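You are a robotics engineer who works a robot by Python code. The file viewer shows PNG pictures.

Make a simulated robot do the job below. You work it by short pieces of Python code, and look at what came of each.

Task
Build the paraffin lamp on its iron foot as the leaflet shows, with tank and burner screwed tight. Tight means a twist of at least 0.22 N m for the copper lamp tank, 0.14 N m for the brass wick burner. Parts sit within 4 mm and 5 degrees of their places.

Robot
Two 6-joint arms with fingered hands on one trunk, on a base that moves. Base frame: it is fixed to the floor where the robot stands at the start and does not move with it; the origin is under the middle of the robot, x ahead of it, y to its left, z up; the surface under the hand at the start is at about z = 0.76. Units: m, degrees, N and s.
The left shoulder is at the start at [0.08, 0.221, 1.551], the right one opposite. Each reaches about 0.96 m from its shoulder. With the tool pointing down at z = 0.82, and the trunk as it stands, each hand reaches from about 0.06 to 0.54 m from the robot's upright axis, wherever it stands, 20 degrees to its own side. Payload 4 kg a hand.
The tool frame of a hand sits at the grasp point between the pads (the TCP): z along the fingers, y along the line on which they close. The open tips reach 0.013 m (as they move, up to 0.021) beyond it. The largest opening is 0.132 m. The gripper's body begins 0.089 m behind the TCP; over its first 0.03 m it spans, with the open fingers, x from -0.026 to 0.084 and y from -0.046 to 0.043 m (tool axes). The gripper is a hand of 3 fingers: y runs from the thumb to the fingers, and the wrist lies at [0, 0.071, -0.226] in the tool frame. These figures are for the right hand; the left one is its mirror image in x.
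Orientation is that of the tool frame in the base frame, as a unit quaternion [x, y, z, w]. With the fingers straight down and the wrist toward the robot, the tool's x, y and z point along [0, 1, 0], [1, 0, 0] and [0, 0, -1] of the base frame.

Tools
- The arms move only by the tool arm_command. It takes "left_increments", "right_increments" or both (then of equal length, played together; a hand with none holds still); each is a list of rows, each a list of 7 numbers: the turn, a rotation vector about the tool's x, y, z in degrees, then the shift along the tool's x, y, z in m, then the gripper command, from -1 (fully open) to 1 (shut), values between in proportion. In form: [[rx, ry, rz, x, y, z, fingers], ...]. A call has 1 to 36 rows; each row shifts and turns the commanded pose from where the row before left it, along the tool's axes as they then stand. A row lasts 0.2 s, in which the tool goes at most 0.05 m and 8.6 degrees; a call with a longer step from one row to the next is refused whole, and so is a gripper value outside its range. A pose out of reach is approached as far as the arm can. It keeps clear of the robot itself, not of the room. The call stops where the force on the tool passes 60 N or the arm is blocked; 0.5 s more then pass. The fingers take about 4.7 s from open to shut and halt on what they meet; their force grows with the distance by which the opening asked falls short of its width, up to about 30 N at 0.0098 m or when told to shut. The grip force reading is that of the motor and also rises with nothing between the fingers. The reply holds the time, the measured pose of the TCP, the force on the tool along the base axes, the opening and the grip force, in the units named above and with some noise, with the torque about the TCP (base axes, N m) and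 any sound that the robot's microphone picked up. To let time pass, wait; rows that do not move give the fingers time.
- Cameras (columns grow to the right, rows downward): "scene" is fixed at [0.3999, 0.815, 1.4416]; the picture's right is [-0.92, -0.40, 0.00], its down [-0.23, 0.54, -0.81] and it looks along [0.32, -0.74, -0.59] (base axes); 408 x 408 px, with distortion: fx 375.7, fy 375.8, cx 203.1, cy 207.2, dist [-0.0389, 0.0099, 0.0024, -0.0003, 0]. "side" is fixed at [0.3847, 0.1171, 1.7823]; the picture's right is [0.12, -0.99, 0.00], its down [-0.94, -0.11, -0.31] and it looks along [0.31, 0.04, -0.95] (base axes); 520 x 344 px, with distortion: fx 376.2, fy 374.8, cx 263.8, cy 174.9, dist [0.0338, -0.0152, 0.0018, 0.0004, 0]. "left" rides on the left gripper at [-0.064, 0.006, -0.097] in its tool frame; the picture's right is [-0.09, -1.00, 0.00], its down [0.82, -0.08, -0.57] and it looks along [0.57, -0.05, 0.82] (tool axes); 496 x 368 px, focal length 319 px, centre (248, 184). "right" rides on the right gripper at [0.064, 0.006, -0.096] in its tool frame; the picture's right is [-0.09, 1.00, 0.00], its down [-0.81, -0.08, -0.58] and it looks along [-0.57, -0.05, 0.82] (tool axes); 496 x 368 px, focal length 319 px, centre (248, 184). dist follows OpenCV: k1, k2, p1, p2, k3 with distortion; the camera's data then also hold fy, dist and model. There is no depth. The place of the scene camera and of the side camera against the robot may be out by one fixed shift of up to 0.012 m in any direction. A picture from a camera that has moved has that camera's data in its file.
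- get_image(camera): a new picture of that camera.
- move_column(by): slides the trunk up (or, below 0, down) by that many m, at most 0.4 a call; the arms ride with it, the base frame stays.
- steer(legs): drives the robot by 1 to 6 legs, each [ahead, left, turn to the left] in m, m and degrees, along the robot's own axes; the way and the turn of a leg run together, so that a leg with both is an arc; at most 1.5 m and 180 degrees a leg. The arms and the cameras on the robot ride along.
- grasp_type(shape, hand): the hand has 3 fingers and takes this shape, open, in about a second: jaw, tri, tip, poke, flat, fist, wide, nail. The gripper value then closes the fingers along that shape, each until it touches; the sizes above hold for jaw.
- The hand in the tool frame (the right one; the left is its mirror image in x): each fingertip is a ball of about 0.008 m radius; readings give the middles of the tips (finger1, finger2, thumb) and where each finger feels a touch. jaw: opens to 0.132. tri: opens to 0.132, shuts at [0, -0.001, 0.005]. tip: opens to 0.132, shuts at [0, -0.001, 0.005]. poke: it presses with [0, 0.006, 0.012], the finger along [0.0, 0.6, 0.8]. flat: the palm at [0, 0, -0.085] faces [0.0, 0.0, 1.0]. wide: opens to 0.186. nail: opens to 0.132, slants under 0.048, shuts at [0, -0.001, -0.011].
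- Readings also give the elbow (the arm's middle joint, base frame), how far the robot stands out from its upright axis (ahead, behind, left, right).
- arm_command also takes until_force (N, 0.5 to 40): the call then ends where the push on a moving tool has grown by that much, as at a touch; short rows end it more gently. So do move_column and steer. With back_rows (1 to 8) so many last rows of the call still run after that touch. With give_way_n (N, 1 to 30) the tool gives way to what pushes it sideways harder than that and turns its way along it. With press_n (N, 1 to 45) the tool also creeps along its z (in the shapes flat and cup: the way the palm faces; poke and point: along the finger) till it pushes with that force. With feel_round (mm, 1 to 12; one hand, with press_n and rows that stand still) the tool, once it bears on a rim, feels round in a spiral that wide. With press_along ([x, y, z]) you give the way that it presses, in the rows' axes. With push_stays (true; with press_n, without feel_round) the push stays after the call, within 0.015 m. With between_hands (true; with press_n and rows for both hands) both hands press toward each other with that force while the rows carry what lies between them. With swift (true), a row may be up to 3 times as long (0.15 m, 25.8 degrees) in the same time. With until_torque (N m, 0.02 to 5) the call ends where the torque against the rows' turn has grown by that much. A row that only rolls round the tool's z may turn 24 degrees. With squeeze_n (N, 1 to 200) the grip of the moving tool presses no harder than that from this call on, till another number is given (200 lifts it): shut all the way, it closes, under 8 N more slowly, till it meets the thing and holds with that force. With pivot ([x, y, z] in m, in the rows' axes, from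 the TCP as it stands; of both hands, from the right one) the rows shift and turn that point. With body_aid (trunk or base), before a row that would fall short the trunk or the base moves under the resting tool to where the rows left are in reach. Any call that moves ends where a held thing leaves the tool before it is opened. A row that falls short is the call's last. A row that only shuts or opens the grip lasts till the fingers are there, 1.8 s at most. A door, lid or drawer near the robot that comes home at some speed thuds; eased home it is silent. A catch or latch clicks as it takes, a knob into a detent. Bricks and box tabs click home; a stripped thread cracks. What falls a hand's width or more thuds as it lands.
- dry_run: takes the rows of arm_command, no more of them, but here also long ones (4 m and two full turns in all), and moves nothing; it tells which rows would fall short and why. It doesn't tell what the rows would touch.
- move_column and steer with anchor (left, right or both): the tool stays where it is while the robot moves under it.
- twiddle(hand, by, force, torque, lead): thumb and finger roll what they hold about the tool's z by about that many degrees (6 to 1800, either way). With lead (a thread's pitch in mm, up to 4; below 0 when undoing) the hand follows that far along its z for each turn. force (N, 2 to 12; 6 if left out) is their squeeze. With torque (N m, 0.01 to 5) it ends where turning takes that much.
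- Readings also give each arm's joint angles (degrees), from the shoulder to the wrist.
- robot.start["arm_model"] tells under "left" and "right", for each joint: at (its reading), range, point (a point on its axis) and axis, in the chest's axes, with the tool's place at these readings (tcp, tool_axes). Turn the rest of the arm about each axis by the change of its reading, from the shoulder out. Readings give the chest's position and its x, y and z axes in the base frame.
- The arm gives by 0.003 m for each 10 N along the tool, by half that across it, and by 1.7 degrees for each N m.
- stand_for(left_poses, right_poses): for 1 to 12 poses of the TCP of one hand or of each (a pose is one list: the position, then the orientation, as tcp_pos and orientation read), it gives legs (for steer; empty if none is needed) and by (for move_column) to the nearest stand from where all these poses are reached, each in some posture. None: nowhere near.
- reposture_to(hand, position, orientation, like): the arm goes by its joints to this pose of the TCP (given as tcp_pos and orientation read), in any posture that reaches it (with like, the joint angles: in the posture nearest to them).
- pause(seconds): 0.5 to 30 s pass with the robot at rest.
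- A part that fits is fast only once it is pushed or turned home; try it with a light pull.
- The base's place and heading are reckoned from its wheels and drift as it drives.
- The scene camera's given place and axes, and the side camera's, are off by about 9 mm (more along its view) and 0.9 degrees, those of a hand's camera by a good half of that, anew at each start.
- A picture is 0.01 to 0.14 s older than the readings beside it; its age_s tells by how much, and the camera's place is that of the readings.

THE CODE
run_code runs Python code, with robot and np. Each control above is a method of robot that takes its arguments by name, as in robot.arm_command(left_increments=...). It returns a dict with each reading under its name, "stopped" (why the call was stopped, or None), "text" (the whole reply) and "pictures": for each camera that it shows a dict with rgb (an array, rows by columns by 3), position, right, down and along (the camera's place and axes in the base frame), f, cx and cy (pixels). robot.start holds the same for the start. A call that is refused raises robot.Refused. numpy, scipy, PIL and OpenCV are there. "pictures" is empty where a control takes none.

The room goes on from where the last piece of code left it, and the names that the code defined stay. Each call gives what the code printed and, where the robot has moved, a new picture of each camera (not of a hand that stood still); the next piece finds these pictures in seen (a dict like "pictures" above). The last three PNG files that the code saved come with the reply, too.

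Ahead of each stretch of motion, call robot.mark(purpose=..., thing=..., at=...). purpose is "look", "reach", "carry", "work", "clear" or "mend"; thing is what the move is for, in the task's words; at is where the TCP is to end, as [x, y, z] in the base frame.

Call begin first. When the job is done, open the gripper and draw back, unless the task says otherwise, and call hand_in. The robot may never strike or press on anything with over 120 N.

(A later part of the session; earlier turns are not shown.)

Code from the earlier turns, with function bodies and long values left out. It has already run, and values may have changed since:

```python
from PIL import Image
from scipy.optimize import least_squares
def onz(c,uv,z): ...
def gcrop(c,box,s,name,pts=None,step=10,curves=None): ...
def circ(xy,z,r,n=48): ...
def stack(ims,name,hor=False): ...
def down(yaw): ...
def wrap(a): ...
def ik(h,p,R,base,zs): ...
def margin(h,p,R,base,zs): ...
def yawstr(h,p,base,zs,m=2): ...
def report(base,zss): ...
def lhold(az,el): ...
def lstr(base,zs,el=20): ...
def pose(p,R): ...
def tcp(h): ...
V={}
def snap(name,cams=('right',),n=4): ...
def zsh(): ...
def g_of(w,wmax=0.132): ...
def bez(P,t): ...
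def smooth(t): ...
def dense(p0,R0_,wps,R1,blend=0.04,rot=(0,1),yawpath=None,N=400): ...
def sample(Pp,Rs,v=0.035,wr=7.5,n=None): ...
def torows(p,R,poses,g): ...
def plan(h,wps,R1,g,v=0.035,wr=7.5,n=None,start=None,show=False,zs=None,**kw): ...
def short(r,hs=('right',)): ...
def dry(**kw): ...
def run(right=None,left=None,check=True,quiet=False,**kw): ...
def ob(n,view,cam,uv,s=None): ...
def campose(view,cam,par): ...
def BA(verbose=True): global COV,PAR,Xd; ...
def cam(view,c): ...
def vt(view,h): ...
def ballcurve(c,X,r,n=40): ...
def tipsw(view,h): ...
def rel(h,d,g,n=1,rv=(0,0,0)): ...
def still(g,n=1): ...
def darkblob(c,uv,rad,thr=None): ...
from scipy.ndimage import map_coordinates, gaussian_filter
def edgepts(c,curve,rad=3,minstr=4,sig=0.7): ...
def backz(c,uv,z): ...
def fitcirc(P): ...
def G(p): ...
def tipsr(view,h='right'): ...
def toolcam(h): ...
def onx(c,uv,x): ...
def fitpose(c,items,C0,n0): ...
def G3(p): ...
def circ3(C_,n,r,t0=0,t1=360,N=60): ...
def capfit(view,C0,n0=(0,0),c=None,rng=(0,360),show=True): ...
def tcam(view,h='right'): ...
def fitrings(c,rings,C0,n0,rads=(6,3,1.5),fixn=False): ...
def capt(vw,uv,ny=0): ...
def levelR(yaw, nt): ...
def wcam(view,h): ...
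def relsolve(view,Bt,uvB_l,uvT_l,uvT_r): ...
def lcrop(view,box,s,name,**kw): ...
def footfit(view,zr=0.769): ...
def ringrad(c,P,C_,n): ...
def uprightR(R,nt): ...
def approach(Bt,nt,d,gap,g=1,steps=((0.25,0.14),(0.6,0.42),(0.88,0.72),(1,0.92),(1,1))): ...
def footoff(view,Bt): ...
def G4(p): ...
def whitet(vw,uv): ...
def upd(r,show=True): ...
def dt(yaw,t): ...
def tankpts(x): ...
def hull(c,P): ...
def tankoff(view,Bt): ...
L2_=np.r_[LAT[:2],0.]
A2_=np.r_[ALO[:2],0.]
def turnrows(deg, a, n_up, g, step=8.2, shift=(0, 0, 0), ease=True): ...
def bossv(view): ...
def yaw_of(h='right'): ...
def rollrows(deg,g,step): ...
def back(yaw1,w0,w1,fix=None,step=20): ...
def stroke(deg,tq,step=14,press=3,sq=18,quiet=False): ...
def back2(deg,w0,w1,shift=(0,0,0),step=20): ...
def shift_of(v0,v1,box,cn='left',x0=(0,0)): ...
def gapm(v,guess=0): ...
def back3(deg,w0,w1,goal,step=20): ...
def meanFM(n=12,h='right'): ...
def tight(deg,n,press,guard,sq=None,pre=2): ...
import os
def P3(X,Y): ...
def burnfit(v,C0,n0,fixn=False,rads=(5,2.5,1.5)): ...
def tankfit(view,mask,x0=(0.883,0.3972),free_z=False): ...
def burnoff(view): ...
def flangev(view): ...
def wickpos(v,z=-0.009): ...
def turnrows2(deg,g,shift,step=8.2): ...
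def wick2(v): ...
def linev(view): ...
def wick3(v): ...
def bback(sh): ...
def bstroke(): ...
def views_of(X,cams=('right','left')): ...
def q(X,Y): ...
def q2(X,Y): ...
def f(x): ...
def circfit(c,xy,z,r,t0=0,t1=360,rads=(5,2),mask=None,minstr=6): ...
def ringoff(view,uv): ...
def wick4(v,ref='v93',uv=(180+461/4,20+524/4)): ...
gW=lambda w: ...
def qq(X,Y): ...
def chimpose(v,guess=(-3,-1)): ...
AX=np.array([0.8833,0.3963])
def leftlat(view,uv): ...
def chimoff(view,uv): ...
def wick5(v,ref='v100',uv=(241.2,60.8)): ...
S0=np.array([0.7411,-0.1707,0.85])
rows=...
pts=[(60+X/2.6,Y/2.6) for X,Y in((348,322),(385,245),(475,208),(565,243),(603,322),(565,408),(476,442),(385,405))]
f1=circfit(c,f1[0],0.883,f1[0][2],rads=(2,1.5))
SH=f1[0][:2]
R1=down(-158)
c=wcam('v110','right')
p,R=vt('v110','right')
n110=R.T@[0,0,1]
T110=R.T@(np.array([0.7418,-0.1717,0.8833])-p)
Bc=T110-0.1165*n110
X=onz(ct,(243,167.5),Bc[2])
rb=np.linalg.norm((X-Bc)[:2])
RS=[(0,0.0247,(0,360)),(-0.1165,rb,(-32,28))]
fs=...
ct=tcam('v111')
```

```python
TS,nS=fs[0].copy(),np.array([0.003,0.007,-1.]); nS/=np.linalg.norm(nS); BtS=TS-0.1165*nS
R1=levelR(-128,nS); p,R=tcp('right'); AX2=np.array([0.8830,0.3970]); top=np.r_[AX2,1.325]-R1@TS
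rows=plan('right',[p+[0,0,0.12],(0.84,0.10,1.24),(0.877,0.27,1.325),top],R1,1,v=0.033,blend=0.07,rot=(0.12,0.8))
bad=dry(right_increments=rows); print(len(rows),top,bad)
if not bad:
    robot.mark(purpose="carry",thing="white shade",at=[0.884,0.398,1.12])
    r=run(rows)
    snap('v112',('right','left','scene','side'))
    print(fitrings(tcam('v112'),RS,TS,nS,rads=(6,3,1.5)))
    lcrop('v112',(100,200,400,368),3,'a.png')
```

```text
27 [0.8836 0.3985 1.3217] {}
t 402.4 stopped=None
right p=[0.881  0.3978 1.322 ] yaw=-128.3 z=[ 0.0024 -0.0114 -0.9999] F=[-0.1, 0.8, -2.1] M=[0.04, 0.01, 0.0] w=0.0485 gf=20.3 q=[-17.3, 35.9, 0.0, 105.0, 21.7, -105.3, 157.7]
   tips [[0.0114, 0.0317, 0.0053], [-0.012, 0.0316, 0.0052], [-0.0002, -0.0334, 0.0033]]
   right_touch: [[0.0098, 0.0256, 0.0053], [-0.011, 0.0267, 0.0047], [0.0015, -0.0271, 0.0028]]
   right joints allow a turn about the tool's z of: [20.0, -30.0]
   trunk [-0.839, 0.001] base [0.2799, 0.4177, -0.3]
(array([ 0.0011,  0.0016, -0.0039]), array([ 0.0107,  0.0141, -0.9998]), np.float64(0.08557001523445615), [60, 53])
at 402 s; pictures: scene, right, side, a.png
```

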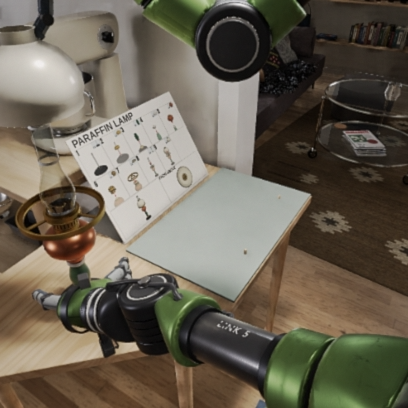

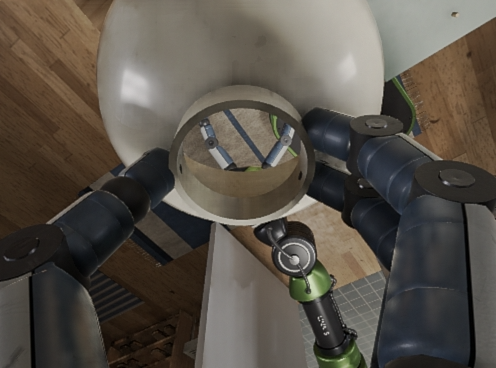

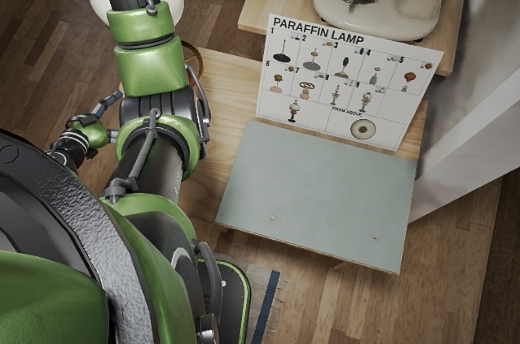

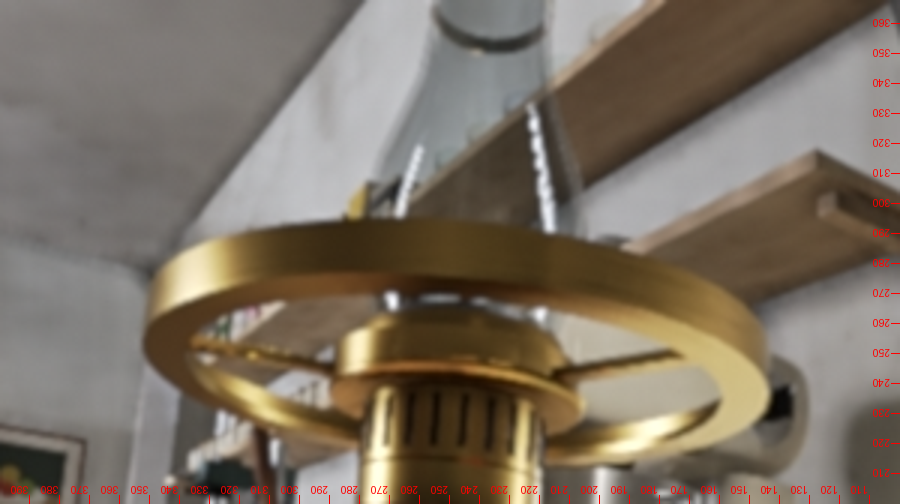

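```python
p,R=tcp('right')
r=run(plan('right',[np.r_[AX2,1.213]-R@TS+[-0.0005,0,0]],R,1,v=0.02))
snap('v113',('right','left','scene'))
print(fitrings(tcam('v113'),RS,TS,nS,rads=(3,1.5)))
c=wcam('v113','right'); gcrop(c,(150,70,340,250),5,'a.png',step=20,curves=[circ(AX2,1.183,0.0175)])
lcrop('v113',(100,200,400,368),3,'b.png')
```

```text
t 404.5 stopped=None
right p=[0.8815 0.4    1.2092] yaw=-128.3 z=[ 0.0005 -0.0108 -0.9999] F=[0.0, -0.1, -3.7] M=[0.0, 0.01, 0.01] w=0.0485 gf=19.7 q=[-17.4, 25.8, 0.0, 99.9, 20.8, -91.1, 152.3]
   tips [[0.0114, 0.0317, 0.0053], [-0.012, 0.0316, 0.0052], [-0.0002, -0.0334, 0.0033]]
   right_touch: [[0.0106, 0.0262, 0.0052], [-0.01, 0.0255, 0.005], [0.0019, -0.027, 0.0032]]
   right joints allow a turn about the tool's z of: [20.0, -50.0]
   trunk [-0.839, 0.001] base [0.2799, 0.4177, -0.3]
(array([ 0.001 ,  0.0016, -0.0038]), array([ 0.0118,  0.0149, -0.9998]), np.float64(0.08210576805658953), [58, 58])
at 404 s; pictures: scene, right, side, a.png, b.png
```

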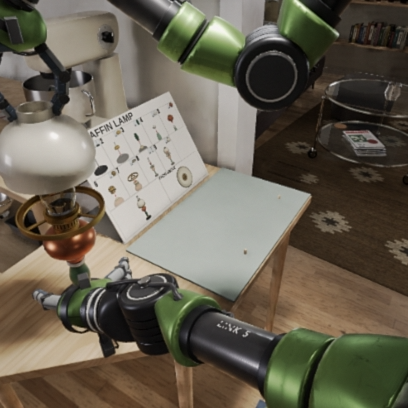

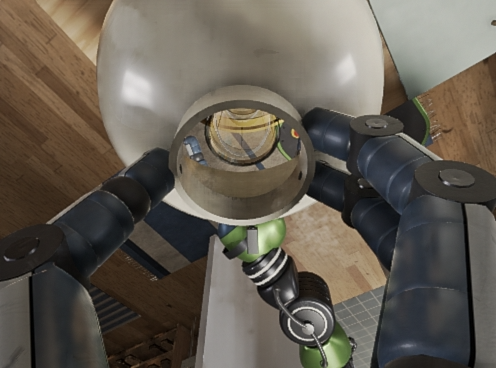

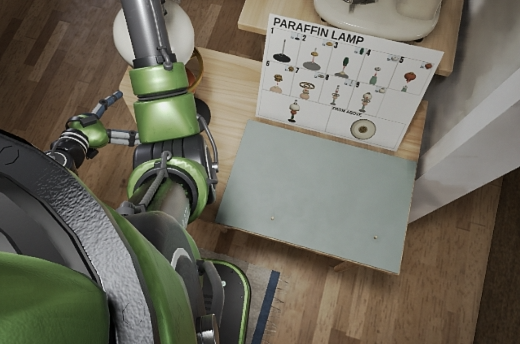

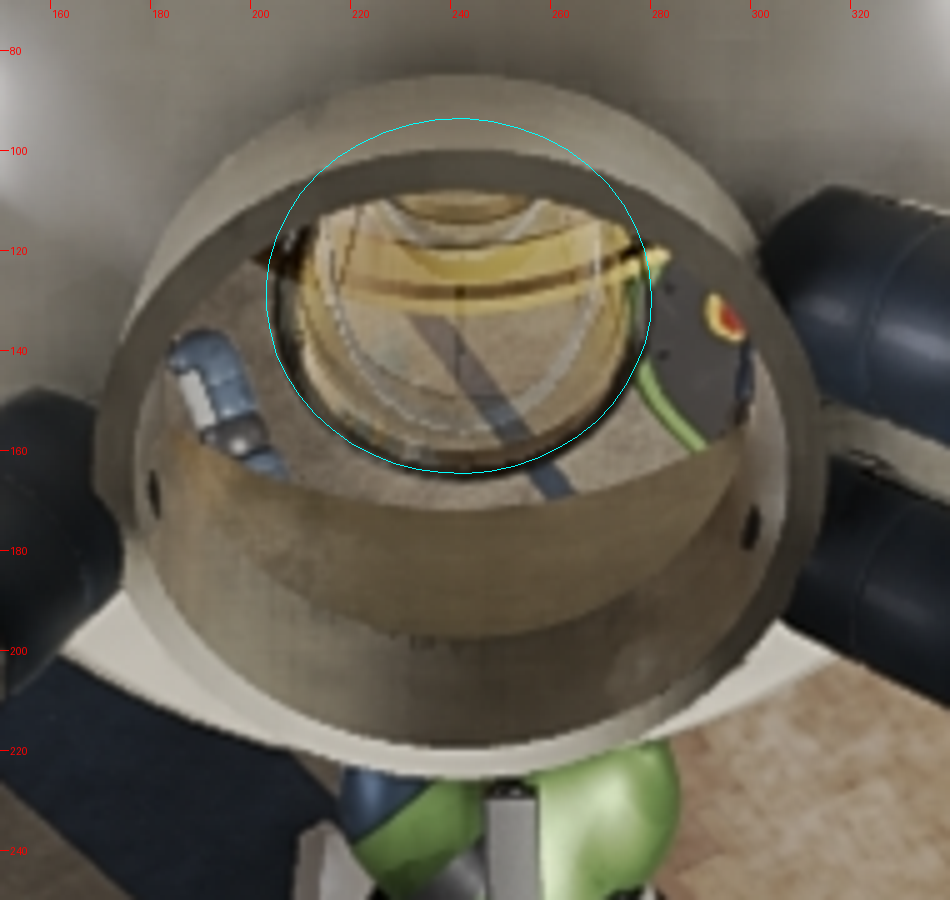

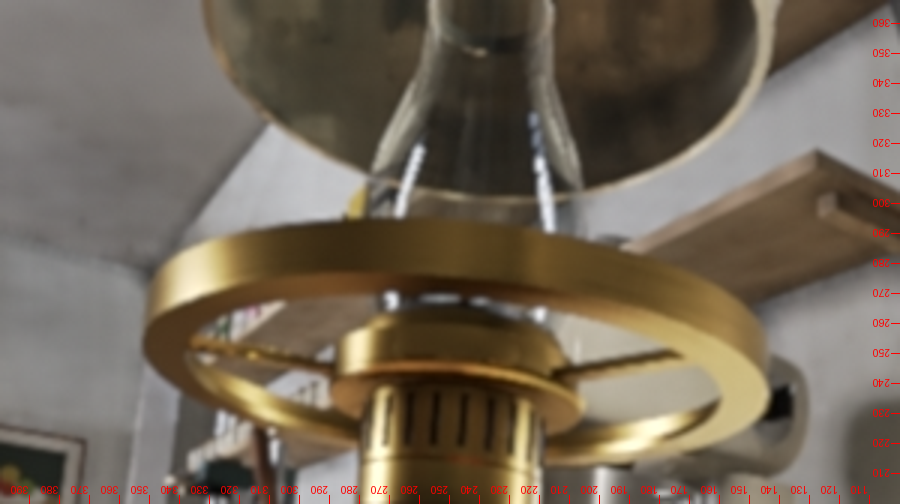

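```python
TS=np.array([0.0007,0.0016,-0.0035]); BtS=np.array([-0.0004,0.0002,0.113]); nS=(TS-BtS)/np.linalg.norm(TS-BtS)
p,R=tcp('right'); print('axis',R@nS)
g1=np.r_[AX2,1.027]-R@BtS
r=run(plan('right',[np.r_[g1[:2],1.198],g1],R,1,v=0.014,blend=0.005))
snap('v114',('right','left','scene'))
c=wcam('v114','right'); gcrop(c,(150,70,340,300),4.5,'a.png',step=20,curves=[circ(AX2,1.016,0.080)])
lcrop('v114',(130,190,380,368),4,'b.png')
```

```text
axis [-0.0005 -0.0045  1.    ]
t 406.4 stopped=None
right p=[0.8833 0.3975 1.1406] yaw=-128.3 z=[ 0.0005 -0.0108 -0.9999] F=[0.4, -0.2, -2.7] M=[0.02, -0.03, -0.02] w=0.0485 gf=19.9 q=[-17.2, 21.8, 0.0, 93.6, 21.2, -81.5, 148.3]
   tips [[0.0114, 0.0317, 0.0053], [-0.012, 0.0316, 0.0052], [-0.0002, -0.0334, 0.0033]]
   right_touch: [[0.0105, 0.0261, 0.005], [-0.0099, 0.025, 0.0051], [0.0012, -0.0266, 0.0032]]
   right joints allow a turn about the tool's z of: [20.0, -70.0]
   trunk [-0.839, 0.001] base [0.2799, 0.4177, -0.3]
at 406 s; pictures: scene, right, side, a.png, b.png
```

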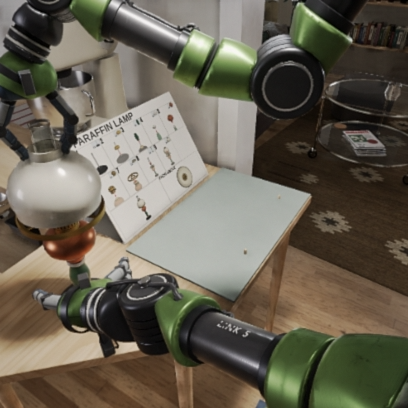

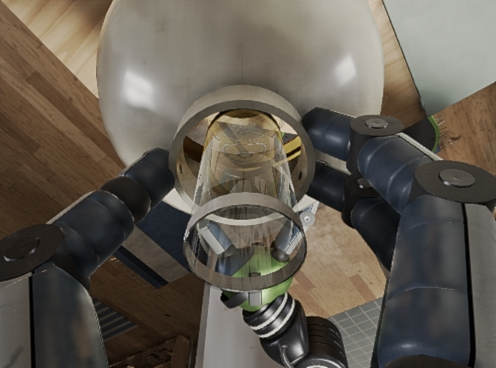

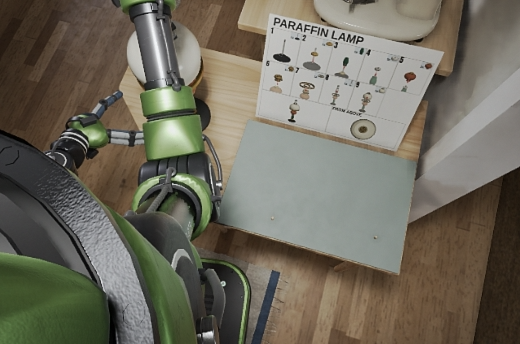

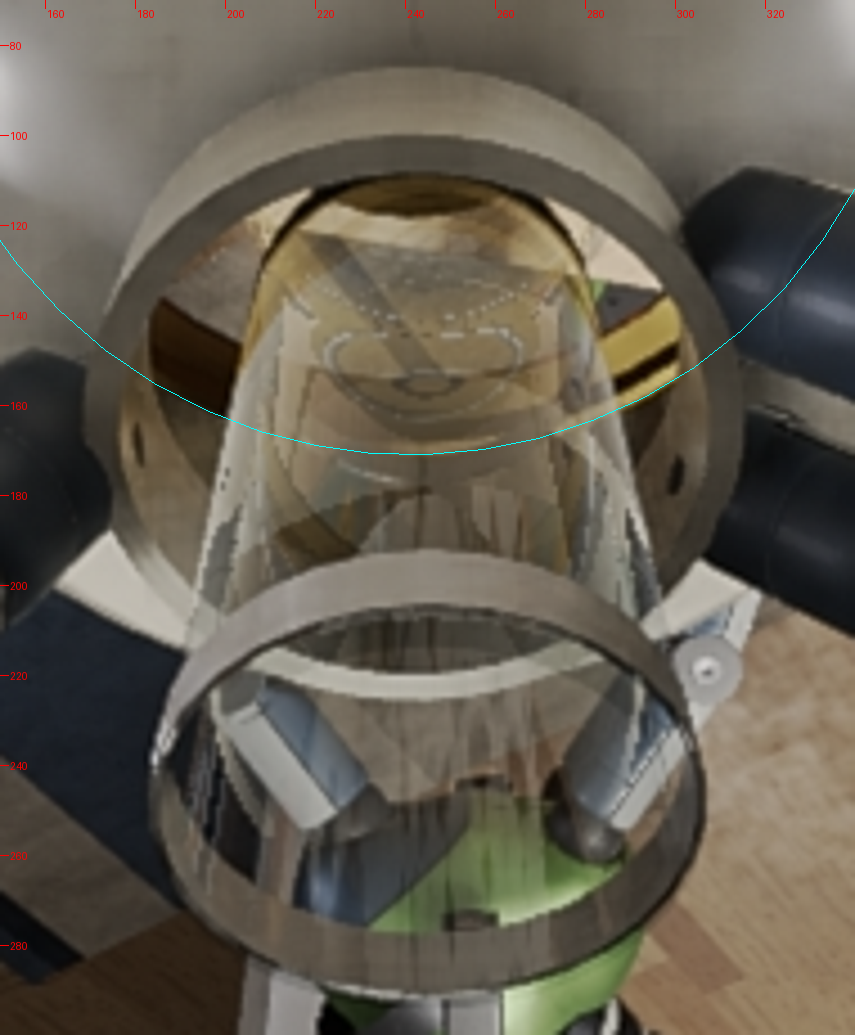

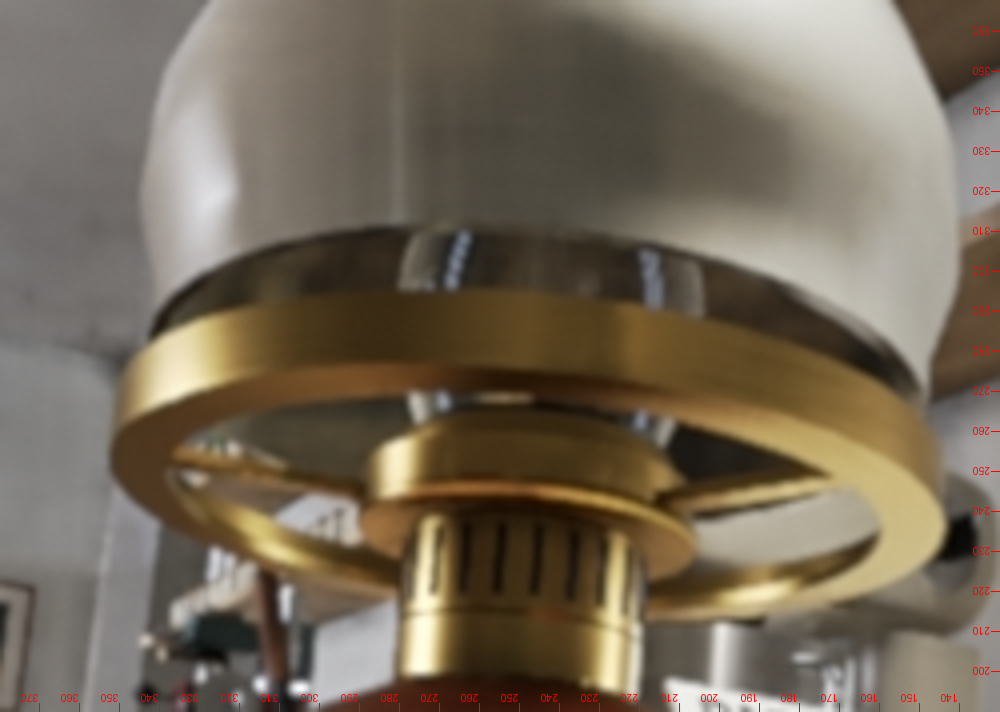

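```python
cl=wcam('v114','left')
def lq(X,Y): return (380-X/4,368-Y/4)
# ring pose in the left camera (no shade in the way)
cl0=wcam('v109','left')
rg=fitrings(cl0,[(0.0117,0.080,(115,245)),(0,0.080,(-70,-20)),(0,0.080,(20,70))],(0.8855,0.3995,1.008),(0,0,1),rads=(6,3,1.5))
def arcw(C,n,r,az0,az1,N=60):
    t=np.radians(np.linspace(az0,az1,N)); e1=np.array([1,0,0.])-n*n[0]; e1/=np.linalg.norm(e1); e2=np.cross(n,e1); return C+r*(np.cos(t)[:,None]*e1+np.sin(t)[:,None]*e2)
def planepts(c,uv,C,n):
    o=np.asarray(c['position']); D=np.array([onz(c,u_,o[2]+(0.1 if C[2]>o[2] else -0.1))-o for u_ in uv]); return o+D*(((C-o)@n)/(D@n))[:,None]
rt=[lq(*a) for a in((135,355),(200,318),(300,296),(420,288),(560,292),(700,316),(820,356),(900,402))]
rbm=[lq(*a) for a in((111,455),(140,502),(200,545),(300,582),(380,600),(700,621),(800,613),(900,580),(945,525))]
sb=[lq(*a) for a in((149,335),(175,290),(240,252),(320,231),(400,224),(530,226),(640,238),(760,274),(860,328),(915,378))]
def f(x):
    n=np.r_[x[3:5],1]; n/=np.linalg.norm(n); C=x[:3]
    return 1e3*np.r_[np.linalg.norm(planepts(cl,rt,C+0.0117*n,n)-C-0.0117*n,axis=1)-0.08,np.linalg.norm(planepts(cl,rbm,C,n)-C,axis=1)-0.08]
s=least_squares(f,[0.885,0.399,1.008,0,0],x_scale=[.001]*3+[.01]*2); Cg=s.x[:3]; ng=np.r_[s.x[3:],1]; ng/=np.linalg.norm(ng); print(s.x,np.abs(s.fun).mean())
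for rs in(0.075,0.0755,0.076):
    s2=least_squares(lambda x:1e3*(np.linalg.norm(planepts(cl,sb,x,ng)-x,axis=1)-rs),Cg+0.022*ng,x_scale=0.001); dd=s2.x-Cg; h=dd@ng; dd=dd-h*ng
    print(rs,'shade rel ring: LAT %.2f ALO %.2f h %.1f'%(dd@L2_*1e3,dd@A2_*1e3,h*1e3),np.abs(s2.fun).mean())
def shadeALO(view,h):
    ct=tcam(view); p,R=vt(view,'right'); up=R.T@[0,0,1]; C0=BtS-h*up
    e=edgepts(ct,circ3(C0,up,0.070,-45,45,120),4,minstr=8); e=e[((e[:,0]>187)&(e[:,0]<201))|((e[:,0]>285)&(e[:,0]<297))]
    X=planepts(ct,e,C0,up); s=least_squares(lambda x:1e3*(np.linalg.norm(X[:,:2]-x,axis=1)-0.070),C0[:2],x_scale=0.001,loss='cauchy',f_scale=0.3)
    e2=edgepts(ct,circ3(BtS,nS,rb,-45,45,120),3,minstr=6); e2=e2[((e2[:,0]>188)&(e2[:,0]<198))|((e2[:,0]>289)&(e2[:,0]<296))] if view!='v112' else e2[(e2[:,0]>190)&(e2[:,0]<295)]
    X2=planepts(ct,e2,BtS,nS); 
    d=R@np.r_[s.x-C0[:2],0]; print(view,'h',h,'ring rel shade: LAT %.2f ALO %.2f'%(d@L2_*1e3,d@A2_*1e3),len(e),'rim res',np.median(np.linalg.norm(X2-BtS,axis=1)-rb).round(4),len(e2))
for h in(0.021,0.022,0.023): shadeALO('v114',h)
ct=tcam('v112'); e2=edgepts(ct,circ3(BtS,nS,rb,-30,26,60),3,minstr=6); print(np.median(np.linalg.norm(planepts(ct,e2,BtS,nS)-BtS,axis=1)-rb))
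c=wcam('v87','right'); print('ledge',circfit(c,(0.7312,0.0347),0.7668,0.070,70,190,rads=(2.5,1.5)),'wall in',circfit(c,(0.7312,0.0347),0.7785,0.077,0,360,rads=(2.5,1.5)))
X=onz(c,(237,275),0.7668); ee=edgepts(c,arcw(np.array([0.7312,0.0347,0.7668]),np.array([0,0,1.]),0.070,100,160),3); print(np.median(np.linalg.norm(np.array([onz(c,u_,0.7668) for u_ in ee])[:,:2]-[0.7312,0.0347],axis=1)))
```

```text
[ 0.8883  0.3961  1.0074  0.0075 -0.0035] 0.578139213933956
0.075 shade rel ring: LAT 0.81 ALO -2.33 h 22.9 0.40705202951122893
0.0755 shade rel ring: LAT 0.91 ALO -0.68 h 23.5 0.4097657093230608
0.076 shade rel ring: LAT 1.01 ALO 0.96 h 24.2 0.4124793893806073
v114 h 0.021 ring rel shade: LAT -0.40 ALO 0.26 28 rim res 0.0002 9
v114 h 0.022 ring rel shade: LAT -0.42 ALO -0.36 27 rim res 0.0002 9
v114 h 0.023 ring rel shade: LAT -0.46 ALO -1.02 28 rim res 0.0002 9
-4.163336342344337e-17
ledge (array([0.731, 0.035, 0.07 ]), np.float64(0.01), 142) wall in (array([0.7311, 0.0347, 0.0773]), np.float64(0.07), 70)
0.07039021014605382
at 406 s; pictures: none, as the robot has not moved
```

```python
r=run(rel('right',-0.0003*L2_-0.0010*A2_+[0,0,-0.0088],1,n=3))
snap('v115',('right','left'))
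p,R=tcp('right'); h0=(p+R@BtS)[2]-1.004; print(h0)
def neargap(view):
    im=V[view]['left']['rgb'].astype(float); pr=im[285:320,270:276].mean(1).sum(1); g=np.gradient(gaussian_filter(pr,0.6)); j=g[9:].argmax()+9
    return 285+j+0.5*(g[j-1]-g[j+1])/(g[j-1]-2*g[j]+g[j+1])
print(shift_of('v114','v115',(325,290,350,350),x0=(0,-12)),shift_of('v114','v115',(135,280,160,350),x0=(0,-12)))
for h in(h0-0.001,h0,h0+0.001): shadeALO('v115',h)
lcrop('v115',(130,190,380,368),4,'b.png')
```

```text
t 407.5 stopped=None
right p=[0.8826 0.3976 1.1337] yaw=-128.3 z=[ 0.0005 -0.0108 -0.9999] F=[0.5, -0.4, -4.1] M=[-0.02, 0.02, -0.02] w=0.0485 gf=20.0 q=[-17.2, 21.2, 0.0, 93.0, 21.3, -80.4, 148.0]
   tips [[0.0114, 0.0317, 0.0053], [-0.012, 0.0316, 0.0052], [-0.0001, -0.0334, 0.0046]]
   right_touch: [[0.0098, 0.026, 0.005], [-0.01, 0.0257, 0.005], [0.0007, -0.028, 0.0039]]
   right joints allow a turn about the tool's z of: [20.0, -70.0]
   trunk [-0.839, 0.001] base [0.2799, 0.4177, -0.3]
0.01670535418403052
[ -1.9475 -11.2496] [-0.3132 -9.1347]
v115 h 0.015705354184030518 ring rel shade: LAT 0.07 ALO -1.12 28 rim res -0.0016 10
v115 h 0.01670535418403052 ring rel shade: LAT 0.06 ALO -1.78 29 rim res -0.0016 10
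v115 h 0.01770535418403052 ring rel shade: LAT 0.09 ALO -2.40 29 rim res -0.0016 10
at 408 s; pictures: scene, right, side, b.png
```

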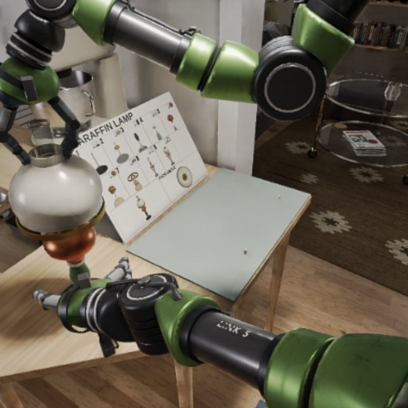

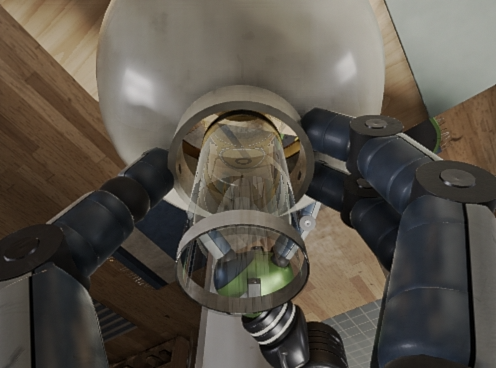

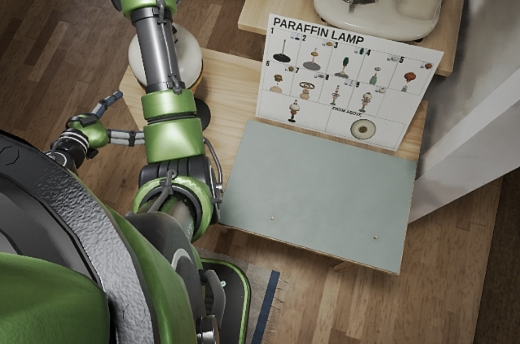

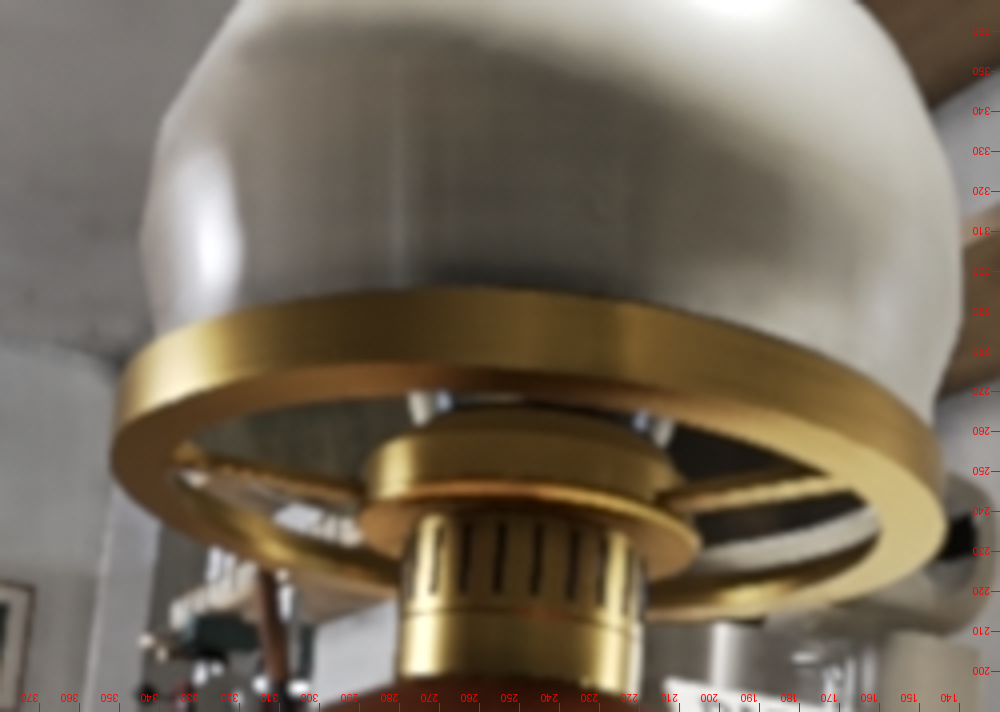

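```python
def edge_u(view,v,u0,u1):
    im=gaussian_filter(V[view]['left']['rgb'].astype(float),(0.8,0.6,0)); g=np.linalg.norm(np.gradient(im[v,u0:u1],axis=0),axis=1); j=g[1:-1].argmax()+1
    return u0+j+0.5+0.5*(g[j-1]-g[j+1])/(g[j-1]-2*g[j]+g[j+1]),g[j]
def azl(view,vs,u0,u1):
    out=[]
    for v in vs:
        u,g=edge_u(view,v,u0,u1); out.append((v,round(u,1),leftlat('v109',(u,v+0.5))[0],int(g)))
    print([tuple(float(x) for x in o) for o in out])
azl('v109',range(252,272,3),346,358); azl('v109',range(234,256,3),138,150)
print('114'); azl('v114',range(284,330,5),338,350); azl('v114',range(268,320,5),135,152)
print('115'); azl('v115',range(285,320,5),338,350); azl('v115',range(264,310,5),135,152)
a=lcrop('v115',(325,240,365,310),12,'a.png'); b=lcrop('v115',(130,225,170,295),12,'b.png'); stack([Image.open('a.png'),Image.open('b.png')],'c.png',True); os.remove('a.png'); os.remove('b.png')
```

```text
[(252.0, 354.4, 88.17, 45.0), (255.0, 354.3, 88.42, 46.0), (258.0, 353.6, 88.13, 45.0), (261.0, 353.4, 88.29, 29.0), (264.0, 353.7, 88.84, 23.0), (267.0, 347.2, 83.84, 26.0), (270.0, 346.7, 83.74, 26.0)]
[(234.0, 145.1, -80.34, 80.0), (237.0, 144.8, -80.46, 74.0), (240.0, 145.6, -79.67, 54.0), (243.0, 147.5, -78.1, 40.0), (246.0, 150.0, -76.02, 24.0), (249.0, 138.9, -84.56, 14.0), (252.0, 145.5, -79.33, 17.0), (255.0, 145.6, -79.12, 16.0)]
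114
[(284.0, 338.9, 78.8, 52.0), (289.0, 340.5, 80.64, 45.0), (294.0, 341.4, 81.94, 14.0), (299.0, 341.3, 82.32, 18.0), (304.0, 342.7, 84.03, 18.0), (309.0, 343.7, 85.43, 21.0), (314.0, 344.6, 86.66, 21.0), (319.0, 345.0, 87.55, 22.0), (324.0, 344.1, 87.34, 25.0), (329.0, 343.0, 87.02, 28.0)]
[(268.0, 147.4, -77.12, 33.0), (273.0, 147.5, -76.91, 57.0), (278.0, 147.3, -76.84, 54.0), (283.0, 145.3, -78.19, 54.0), (288.0, 143.5, -79.5, 51.0), (293.0, 141.5, -80.84, 53.0), (298.0, 140.4, -81.53, 52.0), (303.0, 140.0, -81.64, 47.0), (308.0, 140.3, -81.22, 25.0), (313.0, 140.4, -80.92, 18.0), (318.0, 140.9, -80.37, 11.0)]
115
[(285.0, 341.1, 80.71, 31.0), (290.0, 341.8, 81.79, 16.0), (295.0, 342.6, 83.04, 16.0), (300.0, 343.7, 84.47, 14.0), (305.0, 344.7, 85.83, 16.0), (310.0, 344.7, 86.34, 24.0), (315.0, 343.6, 85.97, 28.0)]
[(264.0, 146.8, -77.81, 44.0), (269.0, 146.0, -78.26, 61.0), (274.0, 144.3, -79.39, 59.0), (279.0, 142.3, -80.75, 56.0), (284.0, 140.5, -81.98, 57.0), (289.0, 139.5, -82.6, 56.0), (294.0, 139.5, -82.45, 56.0), (299.0, 139.5, -82.26, 56.0), (304.0, 139.6, -81.96, 58.0), (309.0, 139.9, -81.48, 23.0)]
at 408 s; pictures: c.png
```

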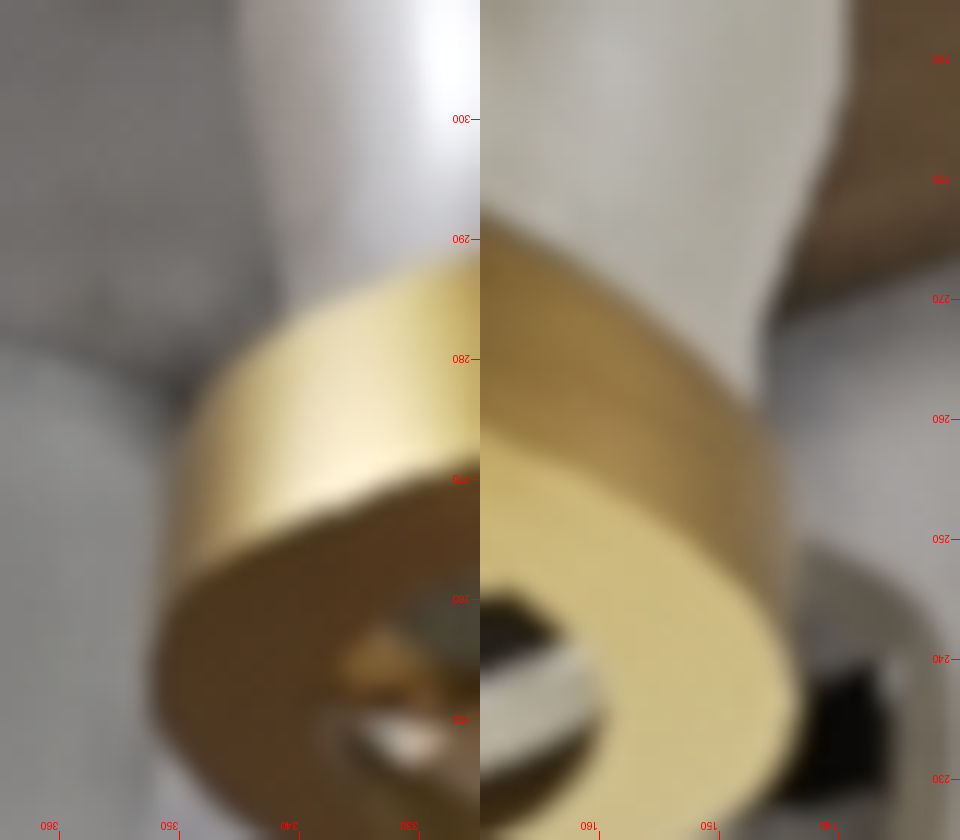

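```python
rows=rel('right',0.0006*L2_-0.0007*A2_+[0,0,-0.001],1,n=1)+rel('right',[0,0,-0.0135],1,n=7)
r=run(rows,until_force=3.5)
snap('v116',('right','left'))
p,R=tcp('right'); print('h',(p+R@BtS)[2]-1.004)
lcrop('v116',(130,190,380,368),4,'b.png')
```

```text
t 409.5 stopped=None
right p=[0.8842 0.3999 1.1208] yaw=-128.3 z=[ 0.0024 -0.0114 -0.9999] F=[0.4, 0.3, 0.3] M=[-0.02, 0.03, -0.03] w=0.0485 gf=19.9 q=[-17.4, 20.9, 0.0, 91.3, 21.3, -78.4, 147.4]
   tips [[0.0114, 0.0317, 0.0053], [-0.012, 0.0316, 0.0052], [-0.0001, -0.0334, 0.0046]]
   right_touch: [[0.01, 0.026, 0.0043], [-0.0097, 0.0245, 0.0039], [0.001, -0.0282, 0.0041]]
   right joints allow a turn about the tool's z of: [20.0, -70.0]
   trunk [-0.839, 0.001] base [0.2799, 0.4177, -0.3]
h 0.0038055968012566943
at 409 s; pictures: scene, right, side, b.png
```

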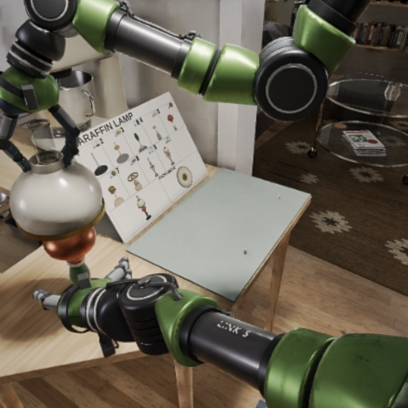

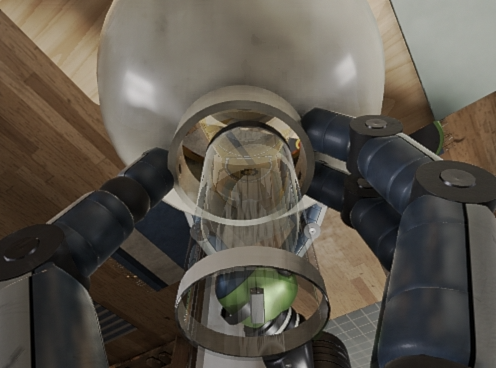

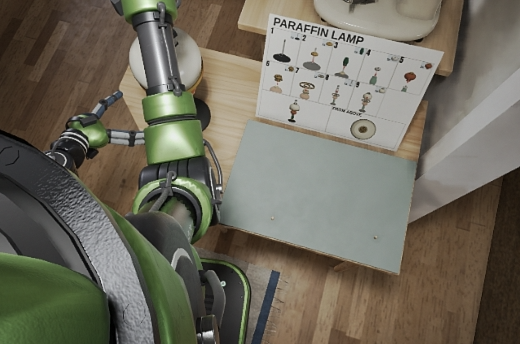

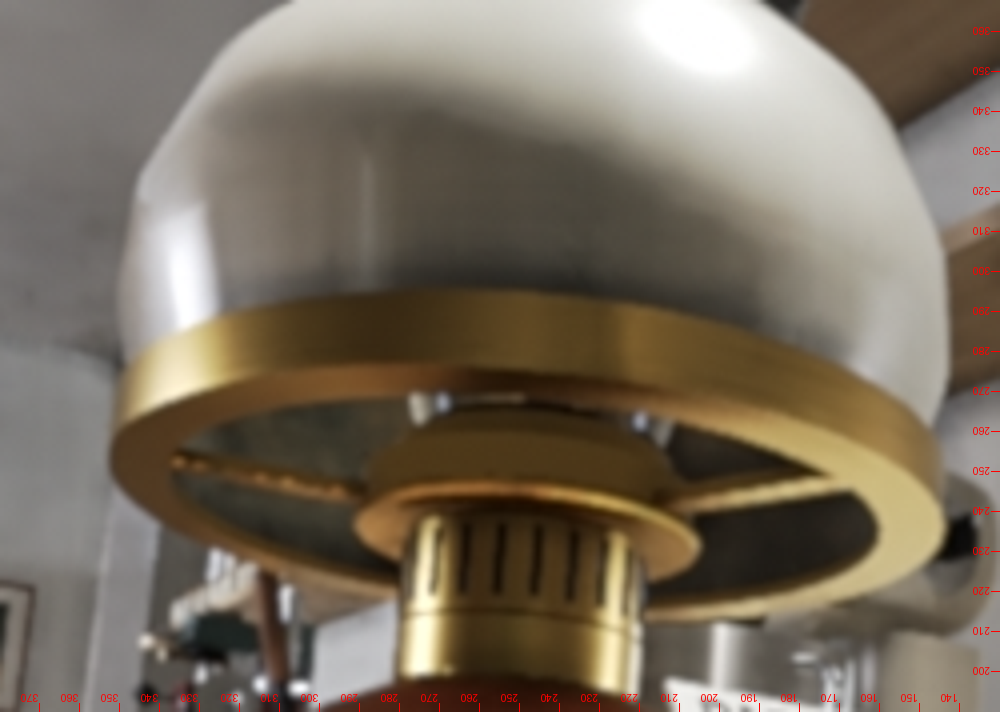

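```python
robot.mark(purpose="clear",thing="white shade",at=[0.72,0.20,1.20])
r=run(still(gW(0.076),1))
snap('v117',('right','left'))
ct=tcam('v117'); p,R=tcp('right')
fs2=fitrings(ct,[(0,0.0247,(60,300)),(0,0.0282,(110,250))],TS,nS,rads=(6,3,1.5),fixn=True); print(fs2,p+R@fs2[0])
gcrop(ct,(130,60,360,368),3,'a.png',step=20)
lcrop('v117',(130,190,380,368),4,'b.png')
pl,Rl=tcp('left')
rr=plan('right',[p+[0,0,0.125],(0.72,0.20,1.20)],down(-135),gW(0.09),v=0.035,blend=0.035,rot=(0.4,1),show=True)
for i,rw in enumerate(rr): rw[6]=float(np.interp(i,[0,len(rr)-3],[gW(0.08),gW(0.132)]))
ll=plan('left',[pl+[-0.07,0.07,0.05]],Rl,-1,n=len(rr),show=True)
print(dry(right_increments=rr,left_increments=ll))
```

```text
t 410.8 stopped=None
right p=[0.8835 0.3985 1.1191] yaw=-128.3 z=[ 0.0024 -0.0114 -0.9999] F=[-1.6, 0.7, 0.3] M=[-0.01, 0.0, -0.02] w=0.0739 gf=0.1 q=[-17.3, 20.8, 0.0, 91.2, 21.3, -78.3, 147.3]
   tips [[0.0117, 0.0443, 0.0048], [-0.0122, 0.0459, 0.005], [0.0008, -0.0468, 0.0038]]
   left_mean force: [0.06, -0.18, 0.12]
   right_mean force: [0.15, -0.15, 0.7]
   right joints allow a turn about the tool's z of: [20.0, -70.0]
   trunk [-0.839, 0.001] base [0.2799, 0.4177, -0.3]
(array([ 0.0005,  0.0005, -0.0049]), array([ 0.0094,  0.012 , -0.9999]), np.float64(0.11348522656429161), [32, 57]) [0.8836 0.3979 1.124 ]
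[0.8835 0.3985 1.1303] [-17.  21.  92.  21. -80. 148.]
[0.8835 0.3985 1.1527] [-17.  22.  95.  21. -83. 149.]
[0.8835 0.3985 1.1864] [-17.  24.  98.  21. -88. 151.]
[0.8828 0.3977 1.22  ] [-17.  27. 100.  21. -92. 153.]
[0.8676 0.3792 1.239 ] [-16.  26. 106.  22. -97. 153.]
[0.8465 0.3536 1.2341] [-13.  22. 111.  23. -99. 152.]
[0.8254 0.328  1.2284] [ -11.   18.  116.   24. -100.  152.]
[0.8043 0.3024 1.2227] [  -8.   14.  120.   26. -101.  151.]
[0.7832 0.2768 1.2171] [  -4.   11.  124.   27. -102.  150.]
[0.7622 0.2512 1.2114] [  -1.    7.  128.   28. -103.  148.]
[0.7411 0.2256 1.2057] [   4.    3.  131.   30. -104.  146.]
[0.727  0.2085 1.2019] [   7.    1.  133.   32. -105.  144.]
[0.72 0.2  1.2 ] [   9.    0.  134.   33. -105.  143.]
[0.7836 0.4809 0.9472] [-19. -16.  83. -90. -19. -10.]
[0.7793 0.4852 0.9502] [-18. -17.  84. -90. -19. -12.]
[0.773  0.4915 0.9548] [-17. -18.  86. -89. -18. -13.]
[0.7666 0.4979 0.9593] [-16. -19.  88. -87. -17. -15.]
[0.7602 0.5043 0.9639] [-15. -21.  90. -86. -16. -16.]
[0.7539 0.5106 0.9684] [-14. -22.  92. -85. -15. -18.]
[0.7475 0.517  0.973 ] [-12. -24.  94. -83. -13. -20.]
[0.7412 0.5233 0.9775] [-11. -25.  95. -82. -12. -23.]
[0.7348 0.5297 0.9821] [ -9. -26.  97. -80. -11. -25.]
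[0.7284 0.5361 0.9866] [ -8. -28.  98. -77.  -9. -29.]
[0.7221 0.5424 0.9912] [ -6. -29. 100. -72.  -7. -34.]
[0.7178 0.5467 0.9942] [ -4. -30. 101. -68.  -6. -39.]
[0.7157 0.5488 0.9957] [ -4. -30. 101. -65.  -6. -42.]
{}
at 411 s; pictures: scene, right, side, a.png, b.png
```

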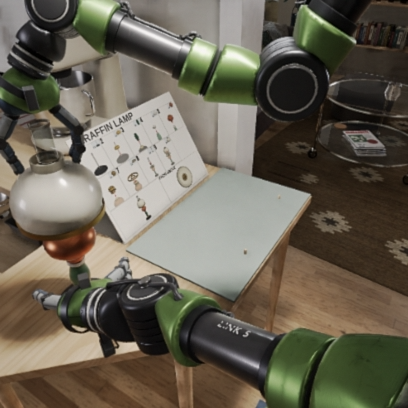

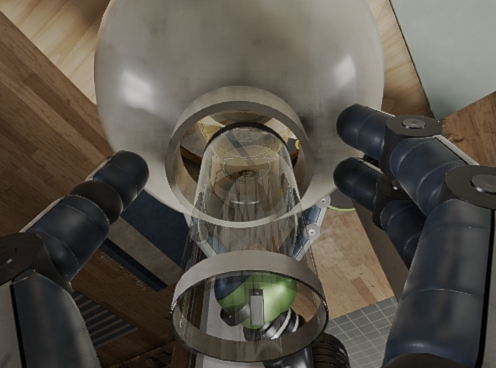

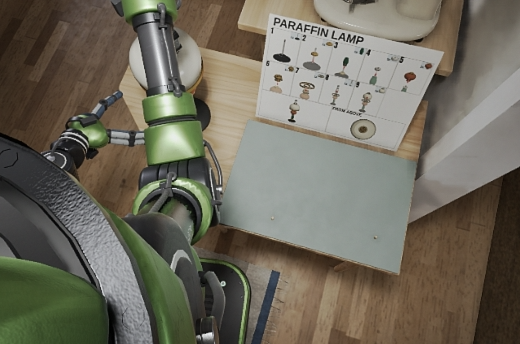

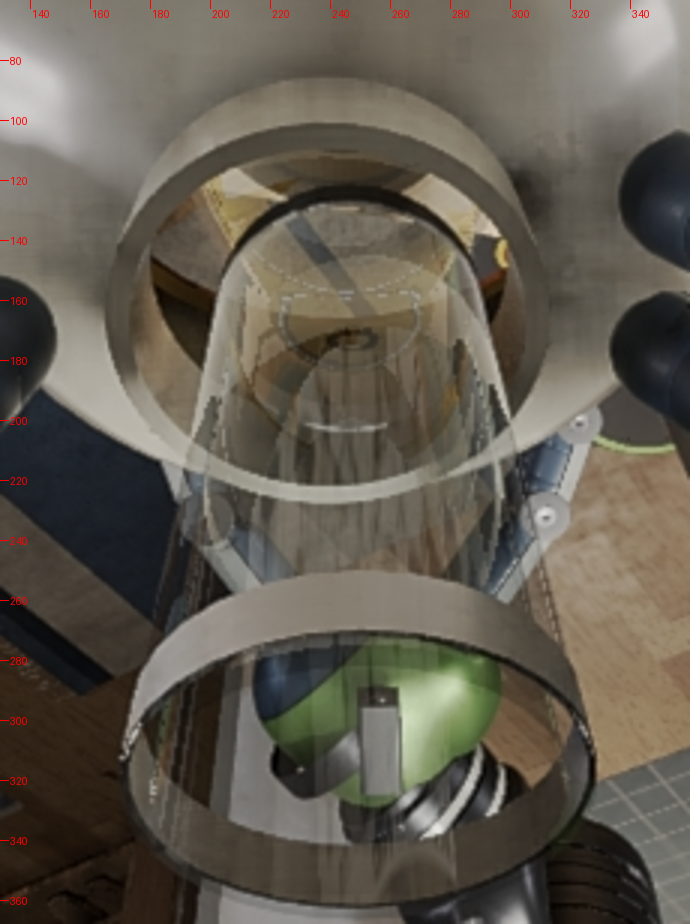

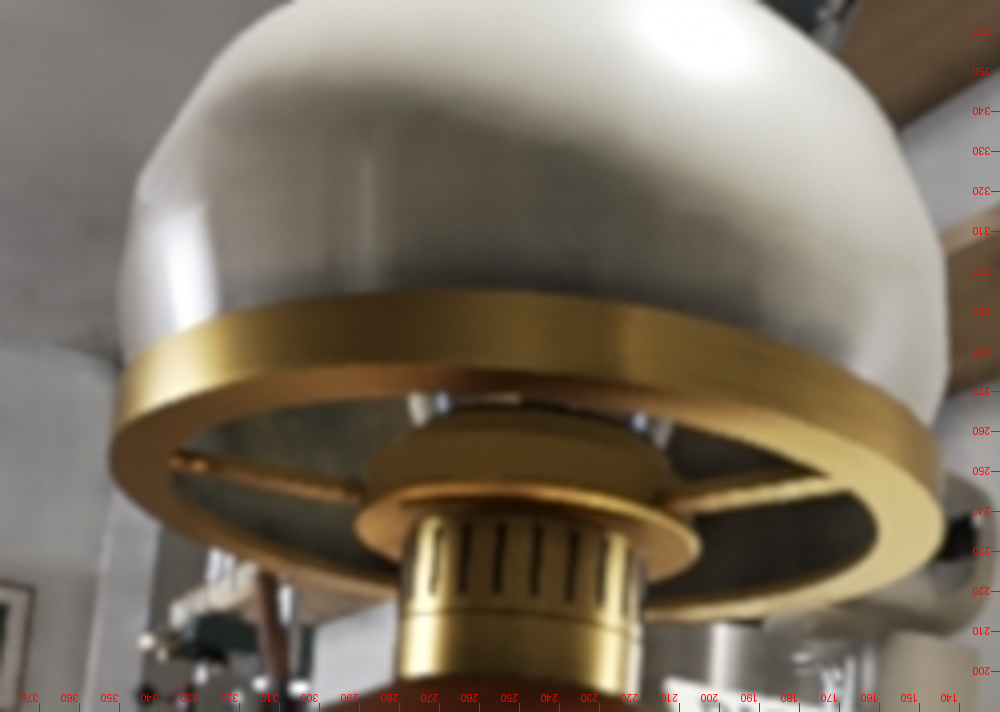

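```python
ll=plan('left',[pl+[-0.075,0.05,0.0]],Rl,-1,n=len(rr),show=True)
r=run(rr,ll)
snap('v118',('right','left','scene','side'),6)
c=cam('v118','scene'); gcrop(c,(0,100,130,335),4,'a.png',step=0)
c=cam('v118','side'); gcrop(c,(120,0,230,145),6,'b.png',step=0)
stack([Image.open('a.png'),Image.open('b.png')],'a.png',True); os.remove('b.png')
lcrop('v118',(0,0,496,368),2.4,'c.png')
```

```text
[0.7834 0.4803 0.9457] [-19. -15.  83. -91. -20. -10.]
[0.7789 0.4833 0.9457] [-19. -16.  83. -92. -19.  -9.]
[0.7721 0.4879 0.9457] [-18. -17.  84. -93. -19.  -8.]
[0.7652 0.4924 0.9457] [-18. -18.  85. -94. -18.  -7.]
[0.7584 0.497  0.9457] [-17. -19.  86. -95. -18.  -6.]
[0.7516 0.5015 0.9457] [-17. -21.  86. -97. -17.  -5.]
[0.7448 0.5061 0.9457] [-16. -22.  87. -99. -17.  -3.]
[0.738  0.5106 0.9457] [ -15.  -23.   88. -101.  -16.   -2.]
[0.7312 0.5152 0.9457] [ -14.  -24.   88. -103.  -15.    0.]
[0.7243 0.5197 0.9457] [ -13.  -25.   89. -106.  -15.    3.]
[0.7175 0.5243 0.9457] [ -12.  -26.   90. -109.  -14.    6.]
[0.713  0.5273 0.9457] [ -12.  -26.   90. -111.  -13.    8.]
[0.7107 0.5288 0.9457] [ -11.  -27.   90. -112.  -13.    9.]
t 414.9 stopped=None
right p=[0.7222 0.2002 1.1996] yaw=-134.9 z=[-0.0055  0.0023 -1.    ] F=[-0.7, 0.1, -0.4] M=[0.01, 0.02, 0.0] w=0.1318 gf=0.0 q=[8.7, 0.8, 0.0, 133.0, 32.8, -105.1, 142.9]
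   tips [[0.0126, 0.0744, 0.0048], [-0.0119, 0.0748, 0.0048], [-0.0001, -0.076, 0.0037]]
left p=[0.7093 0.5287 0.9441] yaw=-132.0 z=[ 0.6571 -0.5915 -0.4673] F=[0.9, 0.3, -0.3] M=[-0.02, 0.02, -0.03] w=0.1318 gf=0.1 q=[-11.2, -26.6, 0.0, 89.8, -113.1, -13.3, 9.6]
   tips [[-0.0118, 0.0737, 0.0053], [0.0121, 0.0745, 0.0047], [-0.0002, -0.0748, 0.0037]]
   left joints allow a turn about the tool's z of: [0.0, 0.0]
   right joints allow a turn about the tool's z of: [30.0, -20.0]
   trunk [-0.839, 0.001] base [0.2799, 0.4177, -0.3]
at 415 s; pictures: scene, right, left, side, a.png, c.png
```

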